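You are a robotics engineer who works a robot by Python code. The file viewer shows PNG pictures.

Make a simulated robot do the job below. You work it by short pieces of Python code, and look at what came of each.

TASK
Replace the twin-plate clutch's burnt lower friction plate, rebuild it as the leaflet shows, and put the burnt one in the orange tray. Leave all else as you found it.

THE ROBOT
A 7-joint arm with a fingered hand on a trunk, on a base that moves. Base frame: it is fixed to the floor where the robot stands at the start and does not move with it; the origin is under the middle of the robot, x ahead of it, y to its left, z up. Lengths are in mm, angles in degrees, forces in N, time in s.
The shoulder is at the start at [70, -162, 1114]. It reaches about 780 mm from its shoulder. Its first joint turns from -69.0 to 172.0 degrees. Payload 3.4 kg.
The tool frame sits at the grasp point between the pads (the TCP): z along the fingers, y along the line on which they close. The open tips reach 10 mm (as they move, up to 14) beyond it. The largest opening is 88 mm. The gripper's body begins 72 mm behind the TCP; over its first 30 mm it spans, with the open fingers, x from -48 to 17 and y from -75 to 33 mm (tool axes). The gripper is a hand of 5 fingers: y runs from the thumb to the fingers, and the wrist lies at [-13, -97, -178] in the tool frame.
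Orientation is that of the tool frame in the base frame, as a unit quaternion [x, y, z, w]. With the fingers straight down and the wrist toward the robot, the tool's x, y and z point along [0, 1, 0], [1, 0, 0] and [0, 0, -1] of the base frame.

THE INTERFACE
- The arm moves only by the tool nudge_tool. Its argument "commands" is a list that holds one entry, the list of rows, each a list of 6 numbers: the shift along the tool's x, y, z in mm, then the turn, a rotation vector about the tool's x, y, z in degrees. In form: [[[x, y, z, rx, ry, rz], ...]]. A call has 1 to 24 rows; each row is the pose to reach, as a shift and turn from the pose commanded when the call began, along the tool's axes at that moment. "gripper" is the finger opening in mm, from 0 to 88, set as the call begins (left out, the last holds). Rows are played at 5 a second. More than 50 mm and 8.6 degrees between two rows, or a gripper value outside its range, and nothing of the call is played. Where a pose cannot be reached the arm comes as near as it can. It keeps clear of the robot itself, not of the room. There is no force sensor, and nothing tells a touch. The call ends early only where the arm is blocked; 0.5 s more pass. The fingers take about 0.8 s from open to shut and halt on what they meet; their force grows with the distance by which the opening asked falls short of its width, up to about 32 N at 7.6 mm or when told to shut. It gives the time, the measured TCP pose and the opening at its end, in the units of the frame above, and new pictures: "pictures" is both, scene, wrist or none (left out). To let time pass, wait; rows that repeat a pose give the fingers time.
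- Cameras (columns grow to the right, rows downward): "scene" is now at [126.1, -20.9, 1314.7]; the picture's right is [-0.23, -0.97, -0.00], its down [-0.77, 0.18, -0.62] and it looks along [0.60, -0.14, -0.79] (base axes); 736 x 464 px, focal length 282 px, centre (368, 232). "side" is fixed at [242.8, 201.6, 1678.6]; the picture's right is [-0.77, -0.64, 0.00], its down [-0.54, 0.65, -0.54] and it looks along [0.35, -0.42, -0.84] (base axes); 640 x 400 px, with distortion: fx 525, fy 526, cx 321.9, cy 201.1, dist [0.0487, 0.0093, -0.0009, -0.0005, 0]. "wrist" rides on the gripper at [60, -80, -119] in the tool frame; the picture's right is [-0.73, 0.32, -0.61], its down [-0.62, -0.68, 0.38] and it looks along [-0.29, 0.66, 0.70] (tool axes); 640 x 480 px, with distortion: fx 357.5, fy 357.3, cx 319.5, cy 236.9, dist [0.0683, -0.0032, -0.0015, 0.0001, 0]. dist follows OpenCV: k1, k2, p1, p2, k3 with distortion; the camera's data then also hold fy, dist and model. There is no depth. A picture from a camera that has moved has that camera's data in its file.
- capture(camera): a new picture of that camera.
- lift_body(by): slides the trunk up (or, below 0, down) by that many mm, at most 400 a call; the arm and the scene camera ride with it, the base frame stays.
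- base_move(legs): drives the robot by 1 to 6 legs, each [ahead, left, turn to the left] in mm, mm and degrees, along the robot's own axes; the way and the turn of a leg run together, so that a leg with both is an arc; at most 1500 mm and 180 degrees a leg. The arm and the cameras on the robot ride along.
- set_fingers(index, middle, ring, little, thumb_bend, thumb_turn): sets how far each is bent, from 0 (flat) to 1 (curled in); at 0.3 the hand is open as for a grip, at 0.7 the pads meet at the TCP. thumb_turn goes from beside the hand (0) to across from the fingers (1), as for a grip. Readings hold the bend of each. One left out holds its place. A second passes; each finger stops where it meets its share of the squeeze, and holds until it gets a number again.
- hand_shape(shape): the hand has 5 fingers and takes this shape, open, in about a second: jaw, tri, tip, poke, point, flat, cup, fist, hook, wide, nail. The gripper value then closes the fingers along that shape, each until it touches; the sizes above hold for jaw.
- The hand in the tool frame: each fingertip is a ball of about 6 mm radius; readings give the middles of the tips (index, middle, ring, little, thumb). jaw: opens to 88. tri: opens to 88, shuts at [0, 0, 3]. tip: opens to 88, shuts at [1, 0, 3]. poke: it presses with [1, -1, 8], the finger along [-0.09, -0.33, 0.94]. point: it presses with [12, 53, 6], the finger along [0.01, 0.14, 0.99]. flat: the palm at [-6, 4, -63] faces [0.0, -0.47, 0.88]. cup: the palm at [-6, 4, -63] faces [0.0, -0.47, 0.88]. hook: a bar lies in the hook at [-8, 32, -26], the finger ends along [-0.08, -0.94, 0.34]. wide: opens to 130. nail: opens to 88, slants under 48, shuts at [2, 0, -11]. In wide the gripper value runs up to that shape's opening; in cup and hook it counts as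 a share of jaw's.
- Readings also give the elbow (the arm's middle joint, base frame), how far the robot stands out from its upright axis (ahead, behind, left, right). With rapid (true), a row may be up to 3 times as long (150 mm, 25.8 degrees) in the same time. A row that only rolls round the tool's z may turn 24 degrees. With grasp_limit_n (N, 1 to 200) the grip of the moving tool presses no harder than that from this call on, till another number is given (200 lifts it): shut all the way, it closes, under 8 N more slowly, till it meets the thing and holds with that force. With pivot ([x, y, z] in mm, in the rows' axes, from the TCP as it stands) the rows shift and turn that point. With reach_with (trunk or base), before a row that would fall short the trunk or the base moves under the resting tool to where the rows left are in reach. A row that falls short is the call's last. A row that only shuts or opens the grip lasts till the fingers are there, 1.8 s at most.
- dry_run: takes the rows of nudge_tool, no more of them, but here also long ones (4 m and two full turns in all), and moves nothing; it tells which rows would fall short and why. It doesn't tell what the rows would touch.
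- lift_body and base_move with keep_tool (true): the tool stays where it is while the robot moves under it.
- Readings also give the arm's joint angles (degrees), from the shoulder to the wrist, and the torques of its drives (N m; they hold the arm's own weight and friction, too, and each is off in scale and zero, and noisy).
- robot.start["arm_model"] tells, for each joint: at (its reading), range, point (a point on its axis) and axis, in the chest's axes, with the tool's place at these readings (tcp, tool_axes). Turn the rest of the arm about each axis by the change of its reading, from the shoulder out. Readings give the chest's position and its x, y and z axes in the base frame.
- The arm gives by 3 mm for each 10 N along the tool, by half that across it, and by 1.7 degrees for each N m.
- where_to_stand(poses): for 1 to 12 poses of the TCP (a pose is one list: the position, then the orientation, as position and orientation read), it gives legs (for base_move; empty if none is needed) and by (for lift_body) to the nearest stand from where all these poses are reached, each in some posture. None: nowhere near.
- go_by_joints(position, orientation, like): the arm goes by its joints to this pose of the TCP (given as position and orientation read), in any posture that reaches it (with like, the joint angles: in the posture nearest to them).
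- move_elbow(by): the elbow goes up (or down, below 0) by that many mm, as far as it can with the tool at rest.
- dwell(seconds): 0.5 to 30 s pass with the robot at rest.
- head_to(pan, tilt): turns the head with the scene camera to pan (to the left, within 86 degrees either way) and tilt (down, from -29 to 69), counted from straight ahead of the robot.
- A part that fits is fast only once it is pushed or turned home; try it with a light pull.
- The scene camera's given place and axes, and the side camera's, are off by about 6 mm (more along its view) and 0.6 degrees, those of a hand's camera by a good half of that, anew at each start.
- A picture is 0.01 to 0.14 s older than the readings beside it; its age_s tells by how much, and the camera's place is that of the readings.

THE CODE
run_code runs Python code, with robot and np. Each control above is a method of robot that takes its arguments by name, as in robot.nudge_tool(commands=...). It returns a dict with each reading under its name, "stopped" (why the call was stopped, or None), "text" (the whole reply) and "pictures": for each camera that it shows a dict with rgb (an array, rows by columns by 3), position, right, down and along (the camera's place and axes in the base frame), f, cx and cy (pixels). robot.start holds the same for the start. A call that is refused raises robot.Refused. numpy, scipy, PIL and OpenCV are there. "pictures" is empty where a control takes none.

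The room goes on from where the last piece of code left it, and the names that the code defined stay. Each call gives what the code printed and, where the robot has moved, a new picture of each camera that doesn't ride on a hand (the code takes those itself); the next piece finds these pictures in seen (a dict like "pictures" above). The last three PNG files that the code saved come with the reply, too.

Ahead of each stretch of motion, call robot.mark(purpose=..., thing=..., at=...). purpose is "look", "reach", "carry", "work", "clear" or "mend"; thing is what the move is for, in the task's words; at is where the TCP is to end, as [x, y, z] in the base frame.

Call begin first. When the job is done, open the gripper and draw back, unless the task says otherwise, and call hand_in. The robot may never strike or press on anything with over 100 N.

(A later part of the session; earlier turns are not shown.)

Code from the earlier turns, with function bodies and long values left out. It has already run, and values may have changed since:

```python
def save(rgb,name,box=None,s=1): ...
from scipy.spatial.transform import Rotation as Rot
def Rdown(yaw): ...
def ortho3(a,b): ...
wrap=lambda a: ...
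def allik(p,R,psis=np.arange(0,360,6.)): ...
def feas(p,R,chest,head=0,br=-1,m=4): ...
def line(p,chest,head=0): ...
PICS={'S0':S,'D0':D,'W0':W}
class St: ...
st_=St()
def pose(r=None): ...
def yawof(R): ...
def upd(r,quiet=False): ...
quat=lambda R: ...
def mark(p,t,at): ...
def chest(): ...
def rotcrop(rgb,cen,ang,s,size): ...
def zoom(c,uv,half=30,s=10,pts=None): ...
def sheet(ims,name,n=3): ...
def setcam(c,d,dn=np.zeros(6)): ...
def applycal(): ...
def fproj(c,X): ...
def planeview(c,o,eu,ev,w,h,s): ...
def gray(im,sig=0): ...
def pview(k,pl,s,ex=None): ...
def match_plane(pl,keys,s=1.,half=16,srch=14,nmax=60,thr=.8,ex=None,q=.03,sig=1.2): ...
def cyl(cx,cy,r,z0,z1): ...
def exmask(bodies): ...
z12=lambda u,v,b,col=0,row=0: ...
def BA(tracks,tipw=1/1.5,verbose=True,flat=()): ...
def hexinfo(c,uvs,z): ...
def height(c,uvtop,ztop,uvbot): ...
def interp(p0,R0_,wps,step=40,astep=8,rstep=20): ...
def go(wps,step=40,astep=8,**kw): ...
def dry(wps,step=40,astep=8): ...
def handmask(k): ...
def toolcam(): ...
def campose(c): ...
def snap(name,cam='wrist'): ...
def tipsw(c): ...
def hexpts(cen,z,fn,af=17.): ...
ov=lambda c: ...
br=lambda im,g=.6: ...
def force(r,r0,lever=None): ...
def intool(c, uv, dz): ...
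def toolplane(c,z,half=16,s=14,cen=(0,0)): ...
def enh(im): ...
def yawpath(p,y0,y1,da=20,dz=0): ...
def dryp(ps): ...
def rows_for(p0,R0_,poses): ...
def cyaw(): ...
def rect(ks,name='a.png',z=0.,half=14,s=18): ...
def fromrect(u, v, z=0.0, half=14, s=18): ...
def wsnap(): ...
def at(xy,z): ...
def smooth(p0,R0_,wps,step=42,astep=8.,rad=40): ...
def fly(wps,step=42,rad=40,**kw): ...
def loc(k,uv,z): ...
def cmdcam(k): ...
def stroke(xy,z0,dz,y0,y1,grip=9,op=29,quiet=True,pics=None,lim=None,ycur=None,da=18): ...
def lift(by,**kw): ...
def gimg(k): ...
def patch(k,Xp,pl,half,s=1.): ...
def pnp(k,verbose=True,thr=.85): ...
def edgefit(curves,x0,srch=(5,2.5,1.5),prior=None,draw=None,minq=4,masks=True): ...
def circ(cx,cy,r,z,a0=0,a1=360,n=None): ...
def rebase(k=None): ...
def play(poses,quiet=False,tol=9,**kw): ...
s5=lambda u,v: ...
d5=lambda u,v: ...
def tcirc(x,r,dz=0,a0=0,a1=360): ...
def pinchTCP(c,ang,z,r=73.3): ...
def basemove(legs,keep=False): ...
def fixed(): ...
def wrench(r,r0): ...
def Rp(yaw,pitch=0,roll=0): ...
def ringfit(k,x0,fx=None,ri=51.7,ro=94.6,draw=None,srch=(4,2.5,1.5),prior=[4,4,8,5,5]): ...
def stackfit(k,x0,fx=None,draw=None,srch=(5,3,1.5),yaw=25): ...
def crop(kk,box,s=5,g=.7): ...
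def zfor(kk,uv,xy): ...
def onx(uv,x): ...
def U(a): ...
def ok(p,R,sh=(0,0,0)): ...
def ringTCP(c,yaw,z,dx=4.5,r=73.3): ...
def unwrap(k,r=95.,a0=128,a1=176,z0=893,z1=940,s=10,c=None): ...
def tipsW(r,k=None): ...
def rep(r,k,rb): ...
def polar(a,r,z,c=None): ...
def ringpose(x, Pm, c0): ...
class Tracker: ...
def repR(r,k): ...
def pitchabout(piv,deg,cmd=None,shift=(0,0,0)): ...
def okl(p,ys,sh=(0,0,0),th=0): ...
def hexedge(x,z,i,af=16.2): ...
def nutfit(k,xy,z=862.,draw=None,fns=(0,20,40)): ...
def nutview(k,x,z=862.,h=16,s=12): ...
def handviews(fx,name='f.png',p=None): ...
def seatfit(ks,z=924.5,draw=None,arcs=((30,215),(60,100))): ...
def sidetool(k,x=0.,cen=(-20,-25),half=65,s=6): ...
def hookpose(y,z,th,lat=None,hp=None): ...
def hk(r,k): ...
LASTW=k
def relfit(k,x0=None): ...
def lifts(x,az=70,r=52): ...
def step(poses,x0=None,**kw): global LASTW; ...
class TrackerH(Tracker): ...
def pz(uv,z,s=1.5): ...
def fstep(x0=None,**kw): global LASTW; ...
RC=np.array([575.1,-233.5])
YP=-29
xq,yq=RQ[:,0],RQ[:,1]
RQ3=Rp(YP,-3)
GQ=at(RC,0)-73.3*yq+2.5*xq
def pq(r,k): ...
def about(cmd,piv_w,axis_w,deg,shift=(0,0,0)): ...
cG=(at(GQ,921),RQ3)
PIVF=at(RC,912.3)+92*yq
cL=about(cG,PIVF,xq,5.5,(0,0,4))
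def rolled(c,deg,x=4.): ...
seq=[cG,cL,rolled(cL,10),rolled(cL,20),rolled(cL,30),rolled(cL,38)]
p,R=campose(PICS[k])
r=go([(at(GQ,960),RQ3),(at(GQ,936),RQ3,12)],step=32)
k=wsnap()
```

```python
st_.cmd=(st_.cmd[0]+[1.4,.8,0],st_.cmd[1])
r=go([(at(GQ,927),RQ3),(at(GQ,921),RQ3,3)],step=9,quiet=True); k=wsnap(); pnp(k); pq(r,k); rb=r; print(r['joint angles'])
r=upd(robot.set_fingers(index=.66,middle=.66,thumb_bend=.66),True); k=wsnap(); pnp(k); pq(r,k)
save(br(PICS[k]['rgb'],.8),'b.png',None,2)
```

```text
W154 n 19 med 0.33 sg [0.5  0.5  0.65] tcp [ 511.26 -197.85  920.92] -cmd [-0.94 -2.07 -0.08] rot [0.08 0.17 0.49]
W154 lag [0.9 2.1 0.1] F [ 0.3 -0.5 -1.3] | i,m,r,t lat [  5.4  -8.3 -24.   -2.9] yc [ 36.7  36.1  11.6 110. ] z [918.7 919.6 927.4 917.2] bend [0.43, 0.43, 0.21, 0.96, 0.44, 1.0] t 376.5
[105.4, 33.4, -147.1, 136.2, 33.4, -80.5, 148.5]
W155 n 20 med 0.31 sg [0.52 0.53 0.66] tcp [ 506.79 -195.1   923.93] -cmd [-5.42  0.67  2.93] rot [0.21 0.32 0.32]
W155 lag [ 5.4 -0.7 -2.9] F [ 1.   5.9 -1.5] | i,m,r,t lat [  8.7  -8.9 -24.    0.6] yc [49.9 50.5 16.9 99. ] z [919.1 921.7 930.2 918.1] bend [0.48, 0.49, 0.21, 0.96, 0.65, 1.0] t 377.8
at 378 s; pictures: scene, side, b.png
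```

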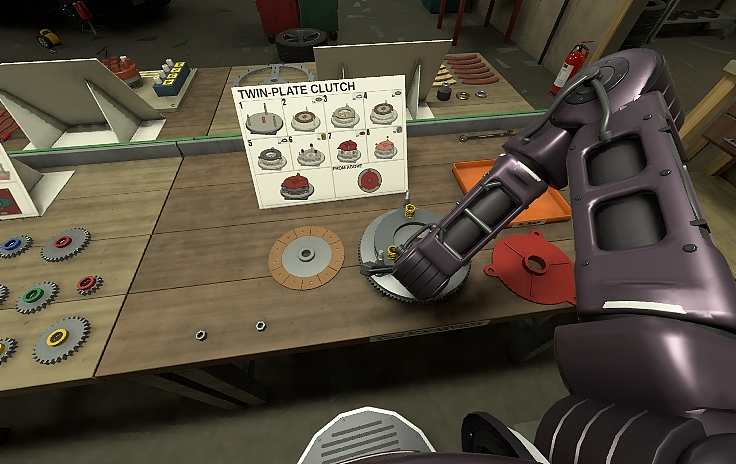

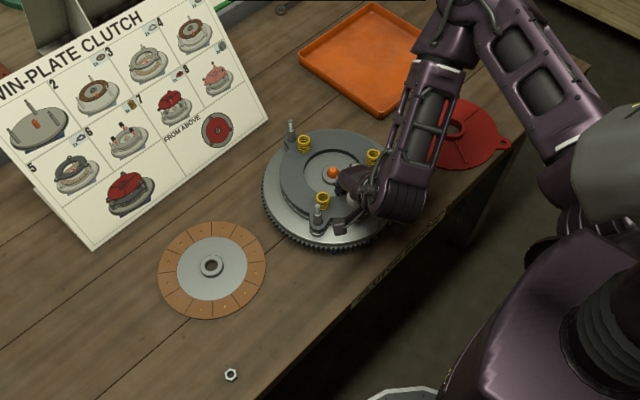

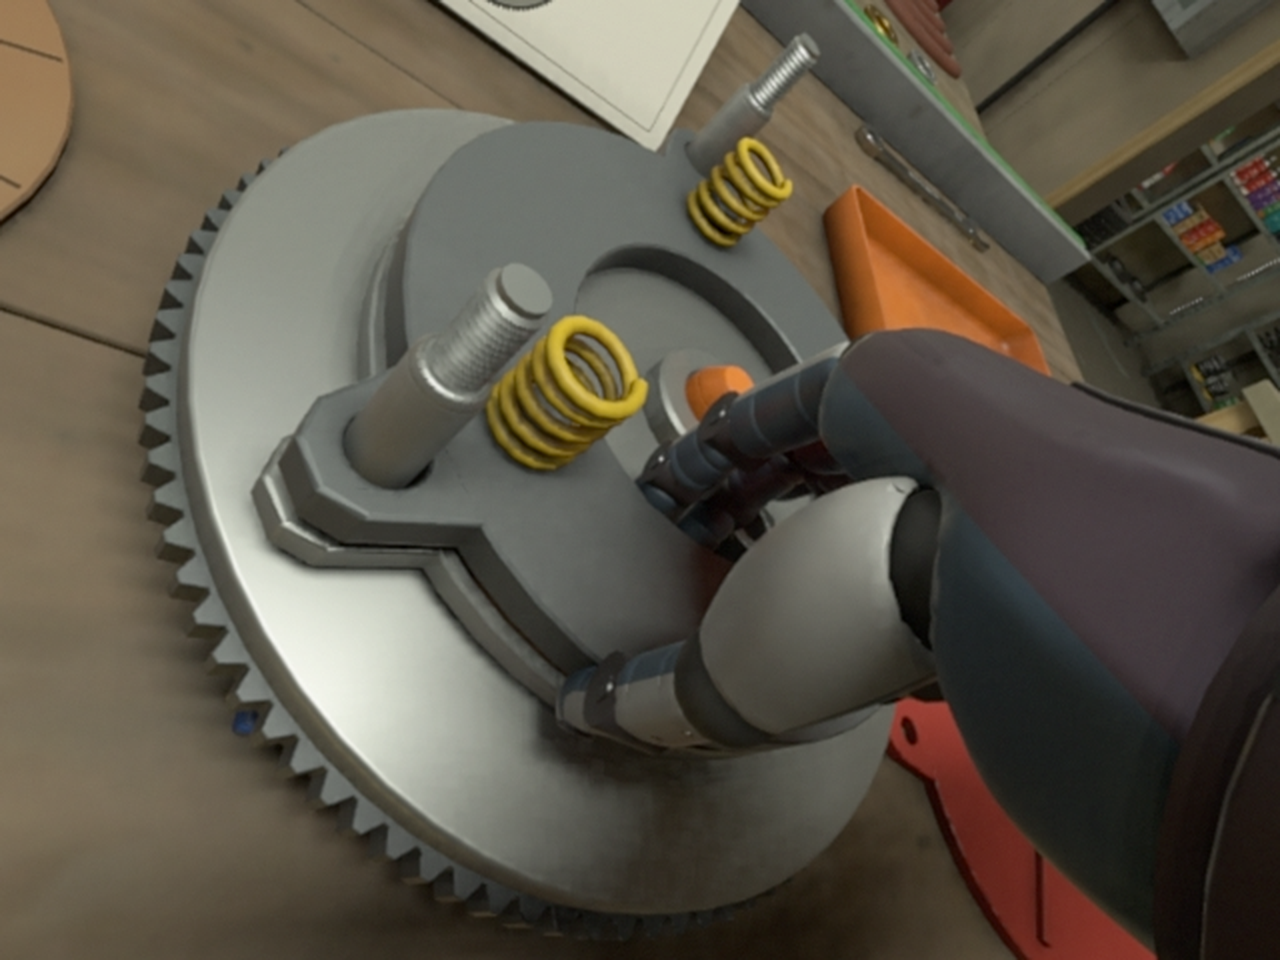

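```python
kref=k; c=PICS[kref]; pz2=lambda u,z:pz(u,z,2.)
ptsW=[pz2(u,850) for u in [(60,325),(300,5),(360,55),(430,100),(810,120),(835,200)]]+[pz2(u,853.5) for u in [(60,55),(12,187),(70,110),(30,48)]]+[pz2(u,975.5) for u in [(500,280),(525,265),(550,295),(530,317),(805,40),(815,55)]]
ptsW+=[pz2(u,895) for u in [(165,335),(152,385),(147,435),(148,487),(160,540),(180,590),(205,640),(245,720),(275,745),(320,790),(370,830),(190,265),(240,185)]]+[pz2(u,908) for u in [(258,490),(272,530),(325,555),(425,560)]]
ptsR=[pz2(u,924.3) for u in [(482,524),(365,517),(315,480),(298,435),(318,395),(420,520),(515,580),(560,635),(470,140),(430,185),(410,240),(405,300),(530,122),(600,128),(630,244),(690,262),(740,295),(785,345)]]
ptsR+=[pz2(u,952) for u in [(555,345),(580,318),(625,355),(640,390),(610,412),(570,390),(750,142),(787,182),(760,190)]]+[pz2(u,930) for u in [(495,430),(540,465),(692,205),(725,242)]]
TW=TrackerH(kref,ptsW,at(RC,919)); TR=TrackerH(kref,ptsR,at(RC,919))
def repq(r,x0=None):
    global LASTW
    k=wsnap(); pnp(k,False); x,e,ew=relfit(k,x0); pq(r,k); LASTW=k
    T=tipsW(r,k); Rr=Rot.from_rotvec(np.radians(TR.x[3:])).as_matrix(); Tl=(T-TR.c0-TR.x[:3])@Rr+TR.c0
    L=lambda a,rr:round(float((ringpose(TR.x,polar(a,rr,912.3)[None],TR.c0)[0]-polar(a,rr,912.3))[2]),1)
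    print('   ring',x,e,ew,'lift: pinch',L(YP+180,52),'nut',L(YP+205,52),'far',L(YP,92),'| tips on ring z',np.round(Tl[[0,1,4],2],1),'rho',np.round(np.linalg.norm(Tl[[0,1,4],:2]-RC,axis=1),1)); return k
def tiltx(deg): v=np.radians(deg)*xq; return np.r_[np.cross(v,at(RC,919)-PIVF),np.degrees(v)]
mark('work','pressure plate',GQ*[1,1,0]+[0,0,940])
c0=(st_.cmd[0]-5.5*yq+[0,0,1.5],st_.cmd[1])
r=play([c0,(c0[0]+[0,0,2.5],c0[1]),about(c0,PIVF,xq,.5,(0,0,4.5)),about(c0,PIVF,xq,1.2,(0,0,5)),about(c0,PIVF,xq,2,(0,0,5)),about(c0,PIVF,xq,2,(0,0,5))],quiet=True,tol=20)
k=repq(r,tiltx(1.7)); print(r['joint angles'])
```

```text
W156 lag [1.  1.6 9.4] F [ 0.8  5.6 -1.4] | i,m,r,t lat [  8.8  -8.8 -23.9  -0.9] yc [49.9 50.6 16.9 99.4] z [919.2 921.7 930.2 918.7] bend [0.48, 0.48, 0.21, 0.96, 0.66, 1.0] t 378.1
   ring [-7.68  4.49  8.    2.69  3.25  0.99] 0.364 0.04 lift: pinch 11.8 nut 11.1 far 1.4 | tips on ring z [908.1 910.8 904.2] rho [41.2 42.2 89.7]
[105.6, 33.4, -147.0, 136.6, 33.8, -80.6, 148.5]
at 378 s; pictures: scene, side
```

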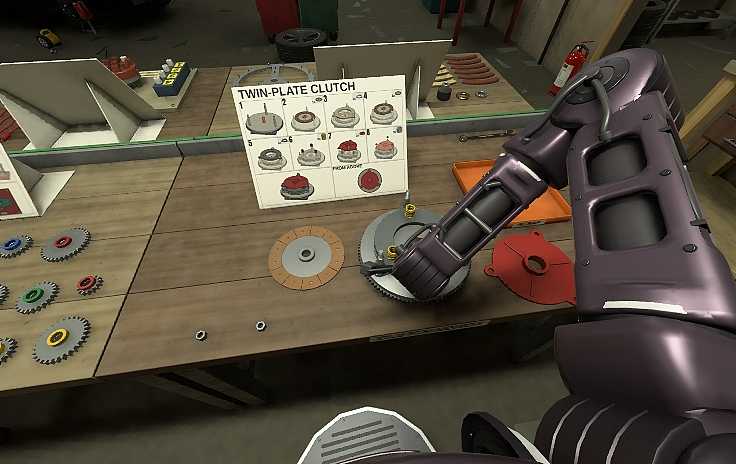

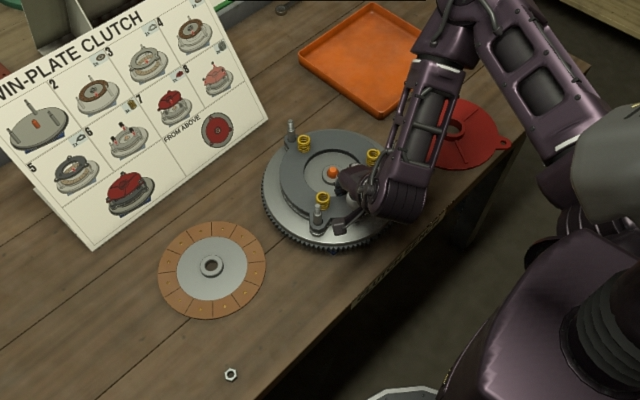

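```python
print(r['text'])
print(robot.dry_run(commands=[[[0,0,0,0,0,0]]])['text'])
for d in ([0,-3,0,0,0,0],[0,3,0,0,0,0],[0,0,-5,0,0,0],[0,0,-15,4,0,0],[0,-5,-15,4,0,0],[0,-5,-20,5.5,0,0],[0,-5,-20,5.5,10,0]):
    print(d,robot.dry_run(commands=[[d]])['text'].split('\n')[0])
```

```text
time: 378.1
position: [507.8, -195.6, 922.7]
orientation: [0.86, 0.51, 0.012, 0.019]
finger_gap: 34.9
shape: fingers
bend: [0.48, 0.48, 0.21, 0.96, 0.66, 1.0]
fingertips: [[8.1, 28.3, 6.1], [-9.5, 27.7, 3.5], [-24.8, 61.6, -3.5], [-30.6, -7.8, -52.5], [-1.4, -21.2, 4.4]]
joint angles: [105.6, 33.4, -147.0, 136.6, 33.8, -80.6, 148.5]
joint torques: [8.85, -0.92, -0.47, -1.68, -0.69, -0.84, -0.02]
elbow: [444.2, -338.7, 1278.4]
out of reach, approached as far as the arm can: row 1 (row 1: joint 3, 6 at its end (1 is at the shoulder); short by 6.0 mm and 0.0 degrees)
joints allow a turn about the tool's z of: [0.0, -70.0]
trunk travel left (down, up): [-718.0, 222.0]
robot x, y, heading: [110.0, -22.2, 0.2]
stands out: [446.0, 261.0, 261.0, 393.0]
chest position: [109.7, -20.9, 1230.9]
chest axes: [[1.0, 0.0003, 0.0012], [-0.0003, 1.0, 0.001], [-0.0012, -0.001, 1.0]]
head pan, tilt: [-13.2, 52.0]
every row is in reach
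fingertips at the last pose, as now bent (base frame): [[541.0, -203.0, 917.0], [533.0, -218.0, 919.0], [553.0, -247.0, 929.0], [489.0, -218.0, 973.0], [493.0, -187.0, 916.0]]
[0, -3, 0, 0, 0, 0] every row is in reach
[0, 3, 0, 0, 0, 0] every row is in reach
[0, 0, -5, 0, 0, 0] every row is in reach
[0, 0, -15, 4, 0, 0] every row is in reach
[0, -5, -15, 4, 0, 0] every row is in reach
[0, -5, -20, 5.5, 0, 0] every row is in reach
[0, -5, -20, 5.5, 10, 0] every row is in reach
at 378 s; pictures: scene, side
```

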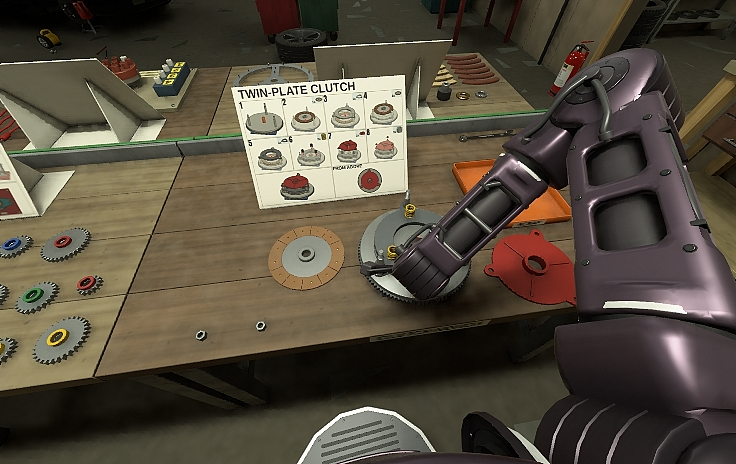

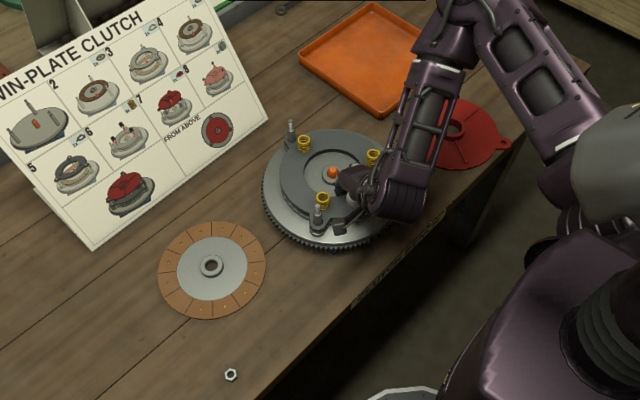

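```python
st_.cmd=(at(GQ,921),RQ3)
sh=np.array([-45,0,0])
print(dryp([(p-sh-6*yq,R) for p,R in seq]).split('\n')[0],ok((532,180,868),Rdown(85),sh),ok((532,180,1000),Rdown(85),sh),ok((575,-232,923),Rdown(80),sh))
r=basemove([[-45,0,0]],keep=True); k=repq(r,np.zeros(6)); print(r['joint angles']); print(robot.dry_run(commands=[[[0,0,0,0,0,0]]])['text'])
```

```text
every row is in reach . . .
t=379.6 p [ 507.7 -195.5  922.6] yaw -28.7 z-ax [ 2.39 -1.11] gap 34.9 q [106.4, 33.2, -144.8, 127.2, 37.5, -73.5, 141.4]  
   base [ 61.2 -21.6  -0.2] err [-4.5   0.28  1.6 ]
W157 lag [ 5.5 -0.9 -2.9] F [ 1.2  5.4 -0.3] | i,m,r,t lat [  8.1  -8.8 -24.   -1. ] yc [50.  50.7 17.  99.5] z [920.5 921.6 930.1 918.6] bend [0.48, 0.48, 0.21, 0.96, 0.66, 1.0] t 379.6
   ring [ 0.01  0.02  0.01  0.02 -0.02  0.01] 0.03 0.041 lift: pinch 0.0 nut -0.0 far 0.0 | tips on ring z [920.5 921.6 918.6] rho [50.6 51.5 99.5]
[106.4, 33.2, -144.8, 127.2, 37.5, -73.5, 141.4]
every row is in reach
fingertips at the last pose, as now bent (base frame): [[537.0, -202.0, 918.0], [530.0, -217.0, 919.0], [550.0, -247.0, 929.0], [486.0, -217.0, 974.0], [490.0, -186.0, 916.0]]
at 380 s; pictures: scene, side
```

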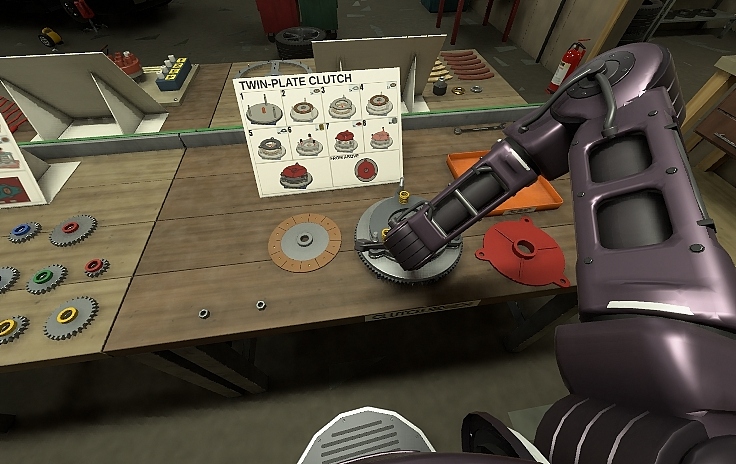

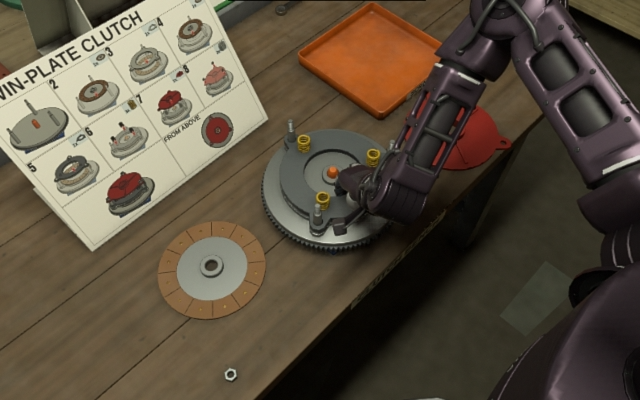

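```python
import inspect
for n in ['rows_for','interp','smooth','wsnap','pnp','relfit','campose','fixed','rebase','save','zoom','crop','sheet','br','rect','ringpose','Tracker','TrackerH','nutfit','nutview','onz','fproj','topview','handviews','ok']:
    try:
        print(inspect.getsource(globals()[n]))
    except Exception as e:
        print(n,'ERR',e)
print(list(PICS.keys())[-10:])
print(robot.dry_run(commands=[[[0,0,0,0,0,0]]])['text'])
```

```text
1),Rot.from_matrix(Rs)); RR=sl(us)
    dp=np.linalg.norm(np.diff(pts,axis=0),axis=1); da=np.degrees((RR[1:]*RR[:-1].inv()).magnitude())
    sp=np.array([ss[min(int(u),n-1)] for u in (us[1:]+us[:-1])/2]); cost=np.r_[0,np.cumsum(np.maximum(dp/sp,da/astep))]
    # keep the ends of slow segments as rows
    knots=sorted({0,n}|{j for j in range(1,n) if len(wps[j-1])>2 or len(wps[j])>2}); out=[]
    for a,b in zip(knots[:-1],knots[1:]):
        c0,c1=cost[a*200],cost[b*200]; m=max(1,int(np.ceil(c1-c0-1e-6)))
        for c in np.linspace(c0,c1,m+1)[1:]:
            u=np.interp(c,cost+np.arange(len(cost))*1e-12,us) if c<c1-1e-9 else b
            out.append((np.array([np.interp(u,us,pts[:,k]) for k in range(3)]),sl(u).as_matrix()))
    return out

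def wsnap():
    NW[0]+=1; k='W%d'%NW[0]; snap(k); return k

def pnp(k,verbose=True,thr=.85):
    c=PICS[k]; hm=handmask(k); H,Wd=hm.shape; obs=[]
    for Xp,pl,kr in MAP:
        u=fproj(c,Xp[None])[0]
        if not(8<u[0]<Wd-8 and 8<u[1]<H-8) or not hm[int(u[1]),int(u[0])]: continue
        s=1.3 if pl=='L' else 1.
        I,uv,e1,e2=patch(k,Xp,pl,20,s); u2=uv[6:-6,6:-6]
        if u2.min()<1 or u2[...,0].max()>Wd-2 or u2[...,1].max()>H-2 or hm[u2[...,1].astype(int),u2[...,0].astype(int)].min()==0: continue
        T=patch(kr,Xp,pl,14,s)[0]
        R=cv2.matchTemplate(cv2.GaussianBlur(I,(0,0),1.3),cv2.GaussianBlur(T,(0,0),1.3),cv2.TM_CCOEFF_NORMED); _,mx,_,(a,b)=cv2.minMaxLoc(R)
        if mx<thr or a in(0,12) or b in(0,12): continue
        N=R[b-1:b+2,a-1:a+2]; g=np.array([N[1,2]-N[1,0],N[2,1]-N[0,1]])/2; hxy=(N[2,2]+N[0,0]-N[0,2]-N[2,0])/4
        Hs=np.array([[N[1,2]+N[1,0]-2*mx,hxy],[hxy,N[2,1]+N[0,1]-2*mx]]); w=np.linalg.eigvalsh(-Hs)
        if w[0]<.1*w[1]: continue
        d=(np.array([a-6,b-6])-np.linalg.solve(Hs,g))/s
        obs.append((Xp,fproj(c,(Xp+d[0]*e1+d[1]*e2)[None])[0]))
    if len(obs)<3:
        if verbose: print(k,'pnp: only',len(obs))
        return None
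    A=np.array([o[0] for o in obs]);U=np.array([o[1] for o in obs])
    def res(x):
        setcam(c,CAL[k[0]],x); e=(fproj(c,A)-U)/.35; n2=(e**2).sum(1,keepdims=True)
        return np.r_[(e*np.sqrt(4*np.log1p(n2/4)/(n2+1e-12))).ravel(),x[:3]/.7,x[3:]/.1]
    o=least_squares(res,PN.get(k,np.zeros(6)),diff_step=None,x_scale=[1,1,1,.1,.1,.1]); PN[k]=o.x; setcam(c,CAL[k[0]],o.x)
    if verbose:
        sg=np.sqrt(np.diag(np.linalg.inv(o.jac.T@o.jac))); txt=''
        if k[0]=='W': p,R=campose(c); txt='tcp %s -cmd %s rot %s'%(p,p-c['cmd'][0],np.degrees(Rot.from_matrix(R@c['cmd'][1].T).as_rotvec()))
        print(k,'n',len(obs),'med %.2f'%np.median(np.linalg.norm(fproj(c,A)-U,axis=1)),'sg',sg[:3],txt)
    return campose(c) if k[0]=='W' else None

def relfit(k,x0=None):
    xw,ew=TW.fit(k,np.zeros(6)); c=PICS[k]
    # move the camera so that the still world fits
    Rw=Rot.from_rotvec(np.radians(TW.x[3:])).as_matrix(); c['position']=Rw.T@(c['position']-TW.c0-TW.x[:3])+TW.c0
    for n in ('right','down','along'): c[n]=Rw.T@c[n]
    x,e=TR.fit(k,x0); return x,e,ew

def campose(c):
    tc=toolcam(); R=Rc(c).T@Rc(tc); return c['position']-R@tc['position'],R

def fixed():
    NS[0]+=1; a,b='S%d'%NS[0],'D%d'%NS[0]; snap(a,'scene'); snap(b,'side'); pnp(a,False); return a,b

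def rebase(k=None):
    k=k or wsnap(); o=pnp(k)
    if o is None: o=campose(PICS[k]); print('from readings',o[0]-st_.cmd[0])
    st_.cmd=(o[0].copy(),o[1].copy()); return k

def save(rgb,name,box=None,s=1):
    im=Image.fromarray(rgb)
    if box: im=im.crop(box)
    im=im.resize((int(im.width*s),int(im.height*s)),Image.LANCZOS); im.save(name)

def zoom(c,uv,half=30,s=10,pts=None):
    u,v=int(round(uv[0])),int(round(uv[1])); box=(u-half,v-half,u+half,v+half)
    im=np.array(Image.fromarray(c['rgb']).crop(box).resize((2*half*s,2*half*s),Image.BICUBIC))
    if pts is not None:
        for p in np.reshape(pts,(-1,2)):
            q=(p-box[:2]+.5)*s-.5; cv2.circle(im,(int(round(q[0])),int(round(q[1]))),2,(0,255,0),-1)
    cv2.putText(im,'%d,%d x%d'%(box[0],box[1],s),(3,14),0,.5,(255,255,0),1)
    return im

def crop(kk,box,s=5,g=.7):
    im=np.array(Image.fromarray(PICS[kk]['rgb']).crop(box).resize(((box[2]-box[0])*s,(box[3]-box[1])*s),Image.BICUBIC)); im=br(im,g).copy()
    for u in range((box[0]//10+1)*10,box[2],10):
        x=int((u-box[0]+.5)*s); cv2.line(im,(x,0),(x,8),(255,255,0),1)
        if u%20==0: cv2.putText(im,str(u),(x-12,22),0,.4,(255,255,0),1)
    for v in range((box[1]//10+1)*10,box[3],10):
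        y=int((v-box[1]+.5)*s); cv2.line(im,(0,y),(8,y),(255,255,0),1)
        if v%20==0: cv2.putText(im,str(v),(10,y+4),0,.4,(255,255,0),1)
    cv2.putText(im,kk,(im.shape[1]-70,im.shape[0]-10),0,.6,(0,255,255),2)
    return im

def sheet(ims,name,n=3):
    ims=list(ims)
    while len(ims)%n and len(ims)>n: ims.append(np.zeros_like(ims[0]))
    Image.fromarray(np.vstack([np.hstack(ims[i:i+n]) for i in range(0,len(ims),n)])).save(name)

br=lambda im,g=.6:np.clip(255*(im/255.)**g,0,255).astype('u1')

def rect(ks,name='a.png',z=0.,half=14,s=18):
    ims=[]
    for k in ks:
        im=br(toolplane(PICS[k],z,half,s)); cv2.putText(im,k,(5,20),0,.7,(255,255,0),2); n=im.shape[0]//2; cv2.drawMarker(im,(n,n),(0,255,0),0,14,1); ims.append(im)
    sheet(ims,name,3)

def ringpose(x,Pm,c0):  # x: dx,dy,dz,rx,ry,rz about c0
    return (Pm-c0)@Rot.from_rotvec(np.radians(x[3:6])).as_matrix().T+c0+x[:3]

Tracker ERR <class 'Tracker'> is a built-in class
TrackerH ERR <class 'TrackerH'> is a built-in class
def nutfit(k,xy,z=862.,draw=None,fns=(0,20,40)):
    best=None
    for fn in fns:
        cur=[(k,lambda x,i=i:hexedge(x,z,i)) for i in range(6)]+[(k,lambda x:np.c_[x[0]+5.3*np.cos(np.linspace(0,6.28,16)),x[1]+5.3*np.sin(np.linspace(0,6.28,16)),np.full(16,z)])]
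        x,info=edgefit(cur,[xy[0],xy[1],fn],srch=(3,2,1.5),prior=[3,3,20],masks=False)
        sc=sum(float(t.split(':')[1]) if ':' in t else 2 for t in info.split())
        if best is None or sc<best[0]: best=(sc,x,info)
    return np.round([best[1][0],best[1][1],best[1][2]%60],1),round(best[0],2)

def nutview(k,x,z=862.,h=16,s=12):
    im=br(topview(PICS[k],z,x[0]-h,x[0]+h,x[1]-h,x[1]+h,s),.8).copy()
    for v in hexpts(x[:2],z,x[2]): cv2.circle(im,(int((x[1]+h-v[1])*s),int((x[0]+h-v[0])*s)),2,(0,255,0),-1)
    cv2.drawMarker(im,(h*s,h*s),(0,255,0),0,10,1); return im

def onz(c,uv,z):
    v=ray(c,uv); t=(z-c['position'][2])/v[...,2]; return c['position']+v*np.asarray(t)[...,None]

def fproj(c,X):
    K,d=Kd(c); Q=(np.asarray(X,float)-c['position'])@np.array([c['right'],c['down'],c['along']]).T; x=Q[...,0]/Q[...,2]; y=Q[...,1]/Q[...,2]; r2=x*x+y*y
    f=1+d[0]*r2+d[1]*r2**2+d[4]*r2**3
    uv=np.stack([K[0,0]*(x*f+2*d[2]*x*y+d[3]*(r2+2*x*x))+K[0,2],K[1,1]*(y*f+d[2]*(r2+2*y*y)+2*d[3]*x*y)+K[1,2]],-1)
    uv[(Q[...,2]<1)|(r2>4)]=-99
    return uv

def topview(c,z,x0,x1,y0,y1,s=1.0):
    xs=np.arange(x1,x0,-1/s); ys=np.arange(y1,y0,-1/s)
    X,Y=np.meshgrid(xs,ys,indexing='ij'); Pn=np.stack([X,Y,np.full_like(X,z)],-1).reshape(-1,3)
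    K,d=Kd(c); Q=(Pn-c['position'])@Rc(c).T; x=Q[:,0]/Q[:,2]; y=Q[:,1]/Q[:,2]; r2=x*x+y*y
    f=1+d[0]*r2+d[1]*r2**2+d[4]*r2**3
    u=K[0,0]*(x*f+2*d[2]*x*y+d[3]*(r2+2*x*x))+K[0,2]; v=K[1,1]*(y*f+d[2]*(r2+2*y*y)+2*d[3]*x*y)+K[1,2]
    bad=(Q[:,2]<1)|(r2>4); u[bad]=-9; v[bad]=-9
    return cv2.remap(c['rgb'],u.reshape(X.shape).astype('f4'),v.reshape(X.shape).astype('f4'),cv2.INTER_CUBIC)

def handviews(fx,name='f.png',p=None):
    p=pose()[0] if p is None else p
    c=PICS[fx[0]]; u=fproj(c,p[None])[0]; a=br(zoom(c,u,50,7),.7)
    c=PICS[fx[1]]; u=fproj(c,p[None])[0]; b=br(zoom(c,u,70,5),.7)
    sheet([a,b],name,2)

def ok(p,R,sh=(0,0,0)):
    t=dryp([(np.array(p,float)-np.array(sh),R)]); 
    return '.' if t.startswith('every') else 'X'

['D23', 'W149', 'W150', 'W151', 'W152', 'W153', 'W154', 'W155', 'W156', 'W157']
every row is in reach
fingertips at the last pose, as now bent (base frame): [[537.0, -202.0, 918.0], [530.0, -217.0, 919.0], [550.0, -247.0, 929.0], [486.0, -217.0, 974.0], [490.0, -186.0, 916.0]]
at 380 s; pictures: scene, side
```

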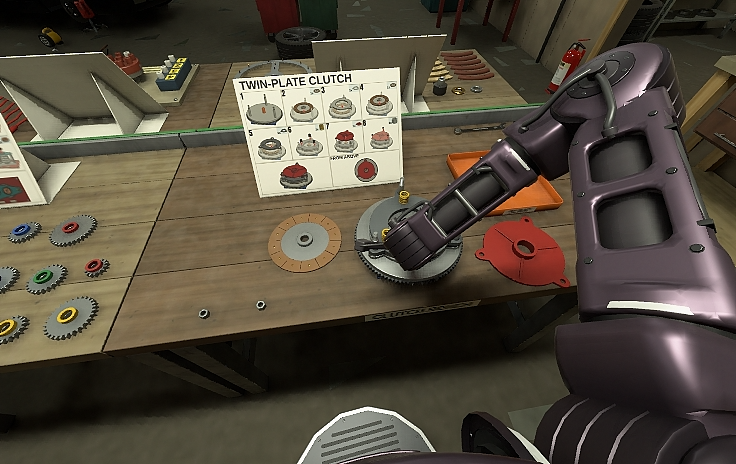

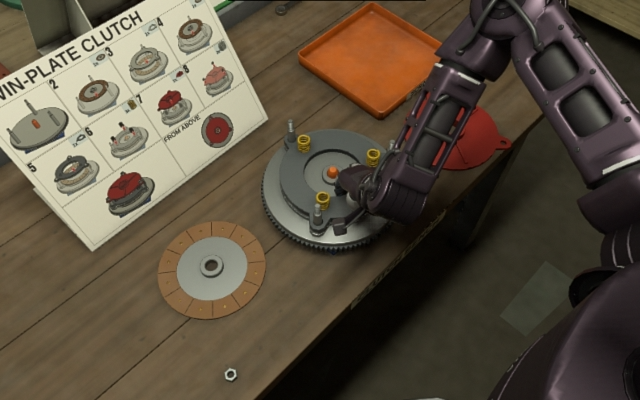

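```python
import re,ast
def truecmd(n=12):
    F=np.array(st_.r['fingertips']); rng=np.random.default_rng(0); A=[];B=[]
    for i in range(n):
        d=rng.uniform(-1.5,1.5,3)
        t=robot.dry_run(commands=[[list(map(float,d))+[0,0,0]]])['text']
        T=np.array(ast.literal_eval(t.split('(base frame):')[1].strip().split('\n')[0])); A.append(F+d); B.append(T)
    A=np.vstack(A);B=np.vstack(B); a,b=A.mean(0),B.mean(0)
    R=Rot.align_vectors(B-b,A-a)[0].as_matrix(); p=b-R@a
    return p,R,np.std(B-(A@R.T+p))
p,R,s=truecmd(30); print(p,np.degrees(Rot.from_matrix(R@st_.cmd[1].T).as_rotvec()),s)
print(pose()[0],np.degrees(Rot.from_matrix(pose()[1]@st_.cmd[1].T).as_rotvec()))
k=repq(st_.r,np.zeros(6)); save(br(PICS[k]['rgb'],.7),'a.png',s=1.6)
```

```text
[ 509.38 -195.31  921.71] [-0.02  0.31  0.24] 0.5627141414090757
[ 507.7 -195.5  922.6] [0.33 0.24 0.34]
W158 lag [ 5.5 -0.9 -2.9] F [ 1.2  5.4 -0.3] | i,m,r,t lat [  8.1  -8.8 -24.   -1. ] yc [50.  50.7 17.  99.5] z [920.5 921.6 930.1 918.6] bend [0.48, 0.48, 0.21, 0.96, 0.66, 1.0] t 379.6
   ring [ 0.01  0.02  0.01  0.02 -0.02  0.01] 0.031 0.042 lift: pinch 0.0 nut -0.0 far 0.0 | tips on ring z [920.5 921.6 918.6] rho [50.6 51.5 99.5]
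at 380 s; pictures: scene, side, a.png
```

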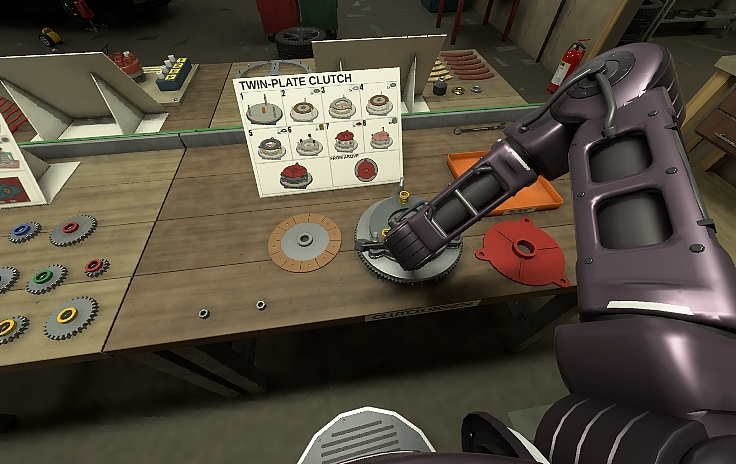

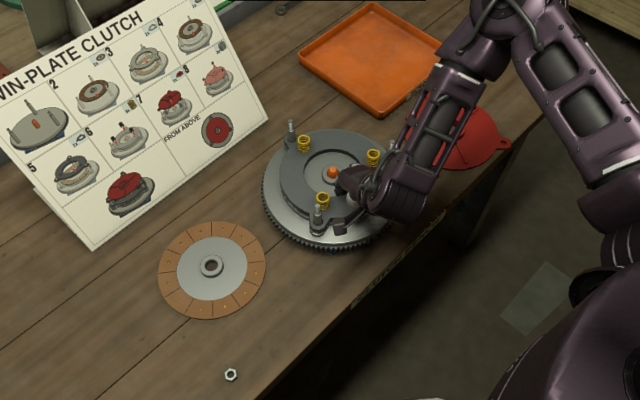

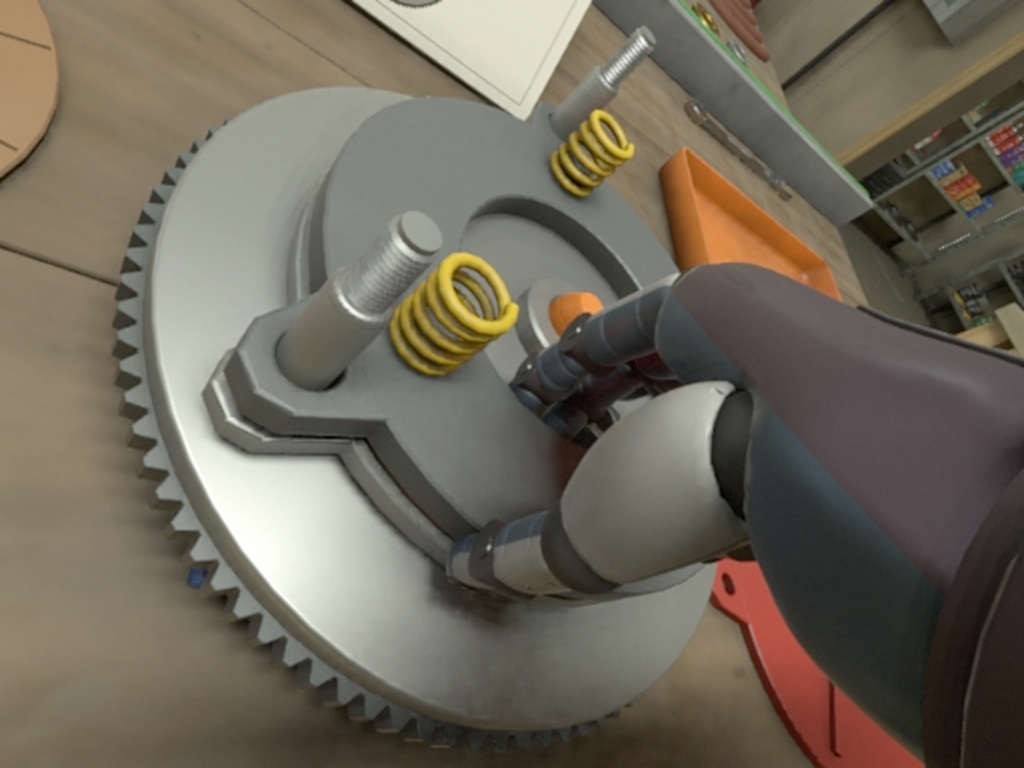

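```python
st_.cmd=(p.copy(),R.copy())
c0=(st_.cmd[0]-3.0*yq,RQ3.copy())
mark('work','pressure ring',about(c0,PIVF,xq,5.2,(0,0,4.5))[0])
ps=[about(c0,PIVF,xq,d,(0,0,s)) for d,s in [(0,1.5),(0.2,3.5),(.9,4.2),(1.6,4.4),(2.3,4.4),(3.0,4.4)]]
print(dryp(ps)[:60])
r=play(ps); k=repq(r,tiltx(3.)); save(br(PICS[k]['rgb'],.7),'a.png',s=1.6)
```

```text
every row is in reach
fingertips at the last pose, as now be
t=381.2 p [ 506.3 -192.7  932. ] yaw -29.2 z-ax [-0.21  0.14] gap 34.9 q [108.3, 35.2, -142.7, 127.9, 42.1, -72.2, 137.5]  
   err [-1.09  1.51 -3.05] [ 0.14  0.22 -0.17]
W159 lag [ 2.4 -0.7  2. ] F [ 0.8  3.6 12.2] | i,m,r,t lat [  9.1  -8.2 -24.3  -0.1] yc [ 50.3  49.6  19.2 100.4] z [926.7 928.8 936.1 928.3] bend [0.46, 0.47, 0.21, 0.96, 0.67, 1.0] t 381.2
   ring [-0.72  0.57  3.59  1.03  1.87 -0.36] 0.055 0.203 lift: pinch 5.5 nut 5.3 far 0.2 | tips on ring z [921.3 923.4 921. ] rho [50.4 49.6 99.6]
at 381 s; pictures: scene, side, a.png
```

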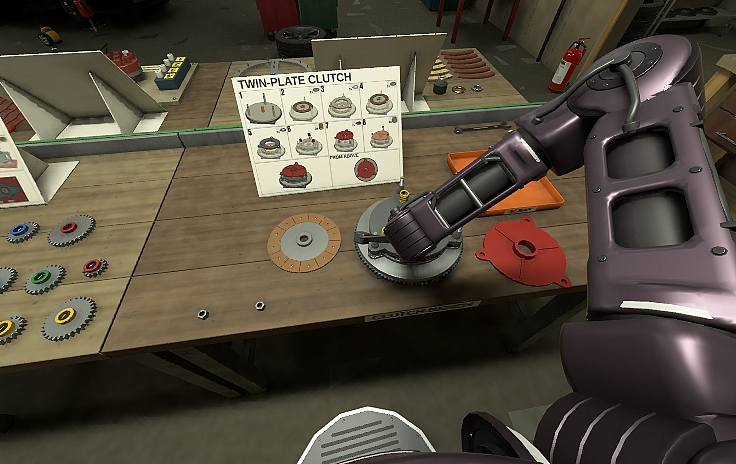

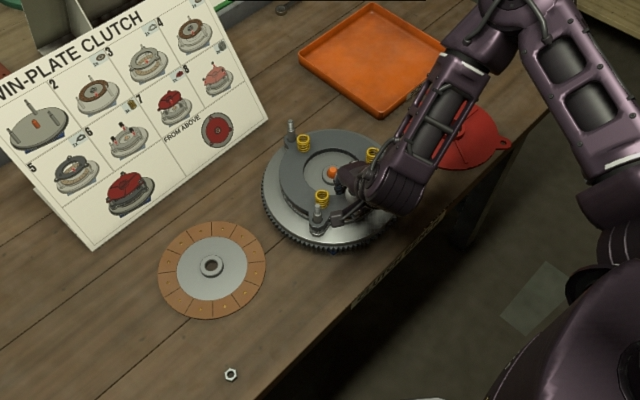

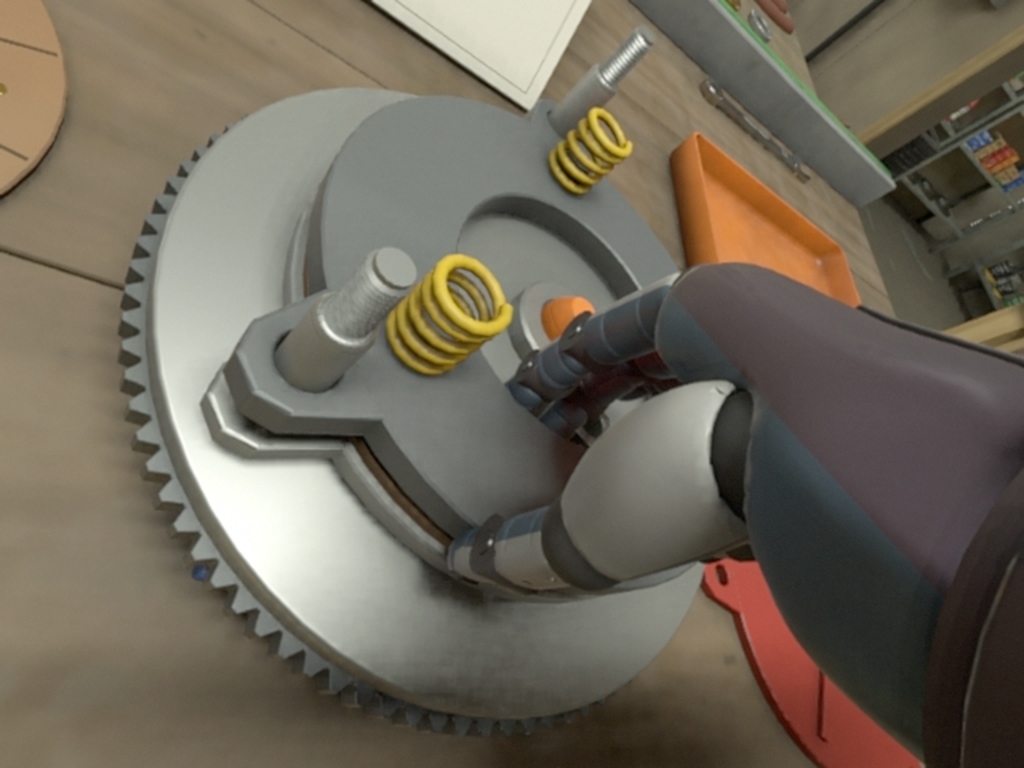

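```python
r=play([st_.cmd],quiet=True,grasp_limit_n=30)
r=upd(robot.set_fingers(index=.74,middle=.74,thumb_bend=.74)); print(r['fingertips'])
k=repq(r,TR.x.copy()); save(br(PICS[k]['rgb'],.7),'a.png',s=1.6)
```

```text
t=383.2 p [ 506.8 -194.2  935.4] yaw -29.1 z-ax [0.1  0.06] gap 0.0 q [108.8, 35.4, -142.6, 128.1, 42.2, -72.2, 137.2]  
[[5.0, 7.4, 1.4], [-9.2, 0.9, -1.5], [-24.8, 61.6, -3.5], [-30.6, -7.8, -52.5], [-0.3, -1.9, 1.3]]
W160 lag [ 2.2 -0.8 -1.7] F [0.9 1.6 0.3] | i,m,r,t lat [  6.2  -8.  -24.    0.9] yc [73.2 79.7 19.1 82.5] z [935.3 938.2 940.  935.4] bend [0.7, 0.73, 0.21, 0.96, 0.74, 1.0] t 383.2
   ring [-6.2   3.55  6.89  2.25  2.87  0.14] 0.347 0.207 lift: pinch 10.2 nut 9.6 far 1.1 | tips on ring z [924.2 926.8 923.7] rho [66.8 73.7 75.8]
at 383 s; pictures: scene, side, a.png
```

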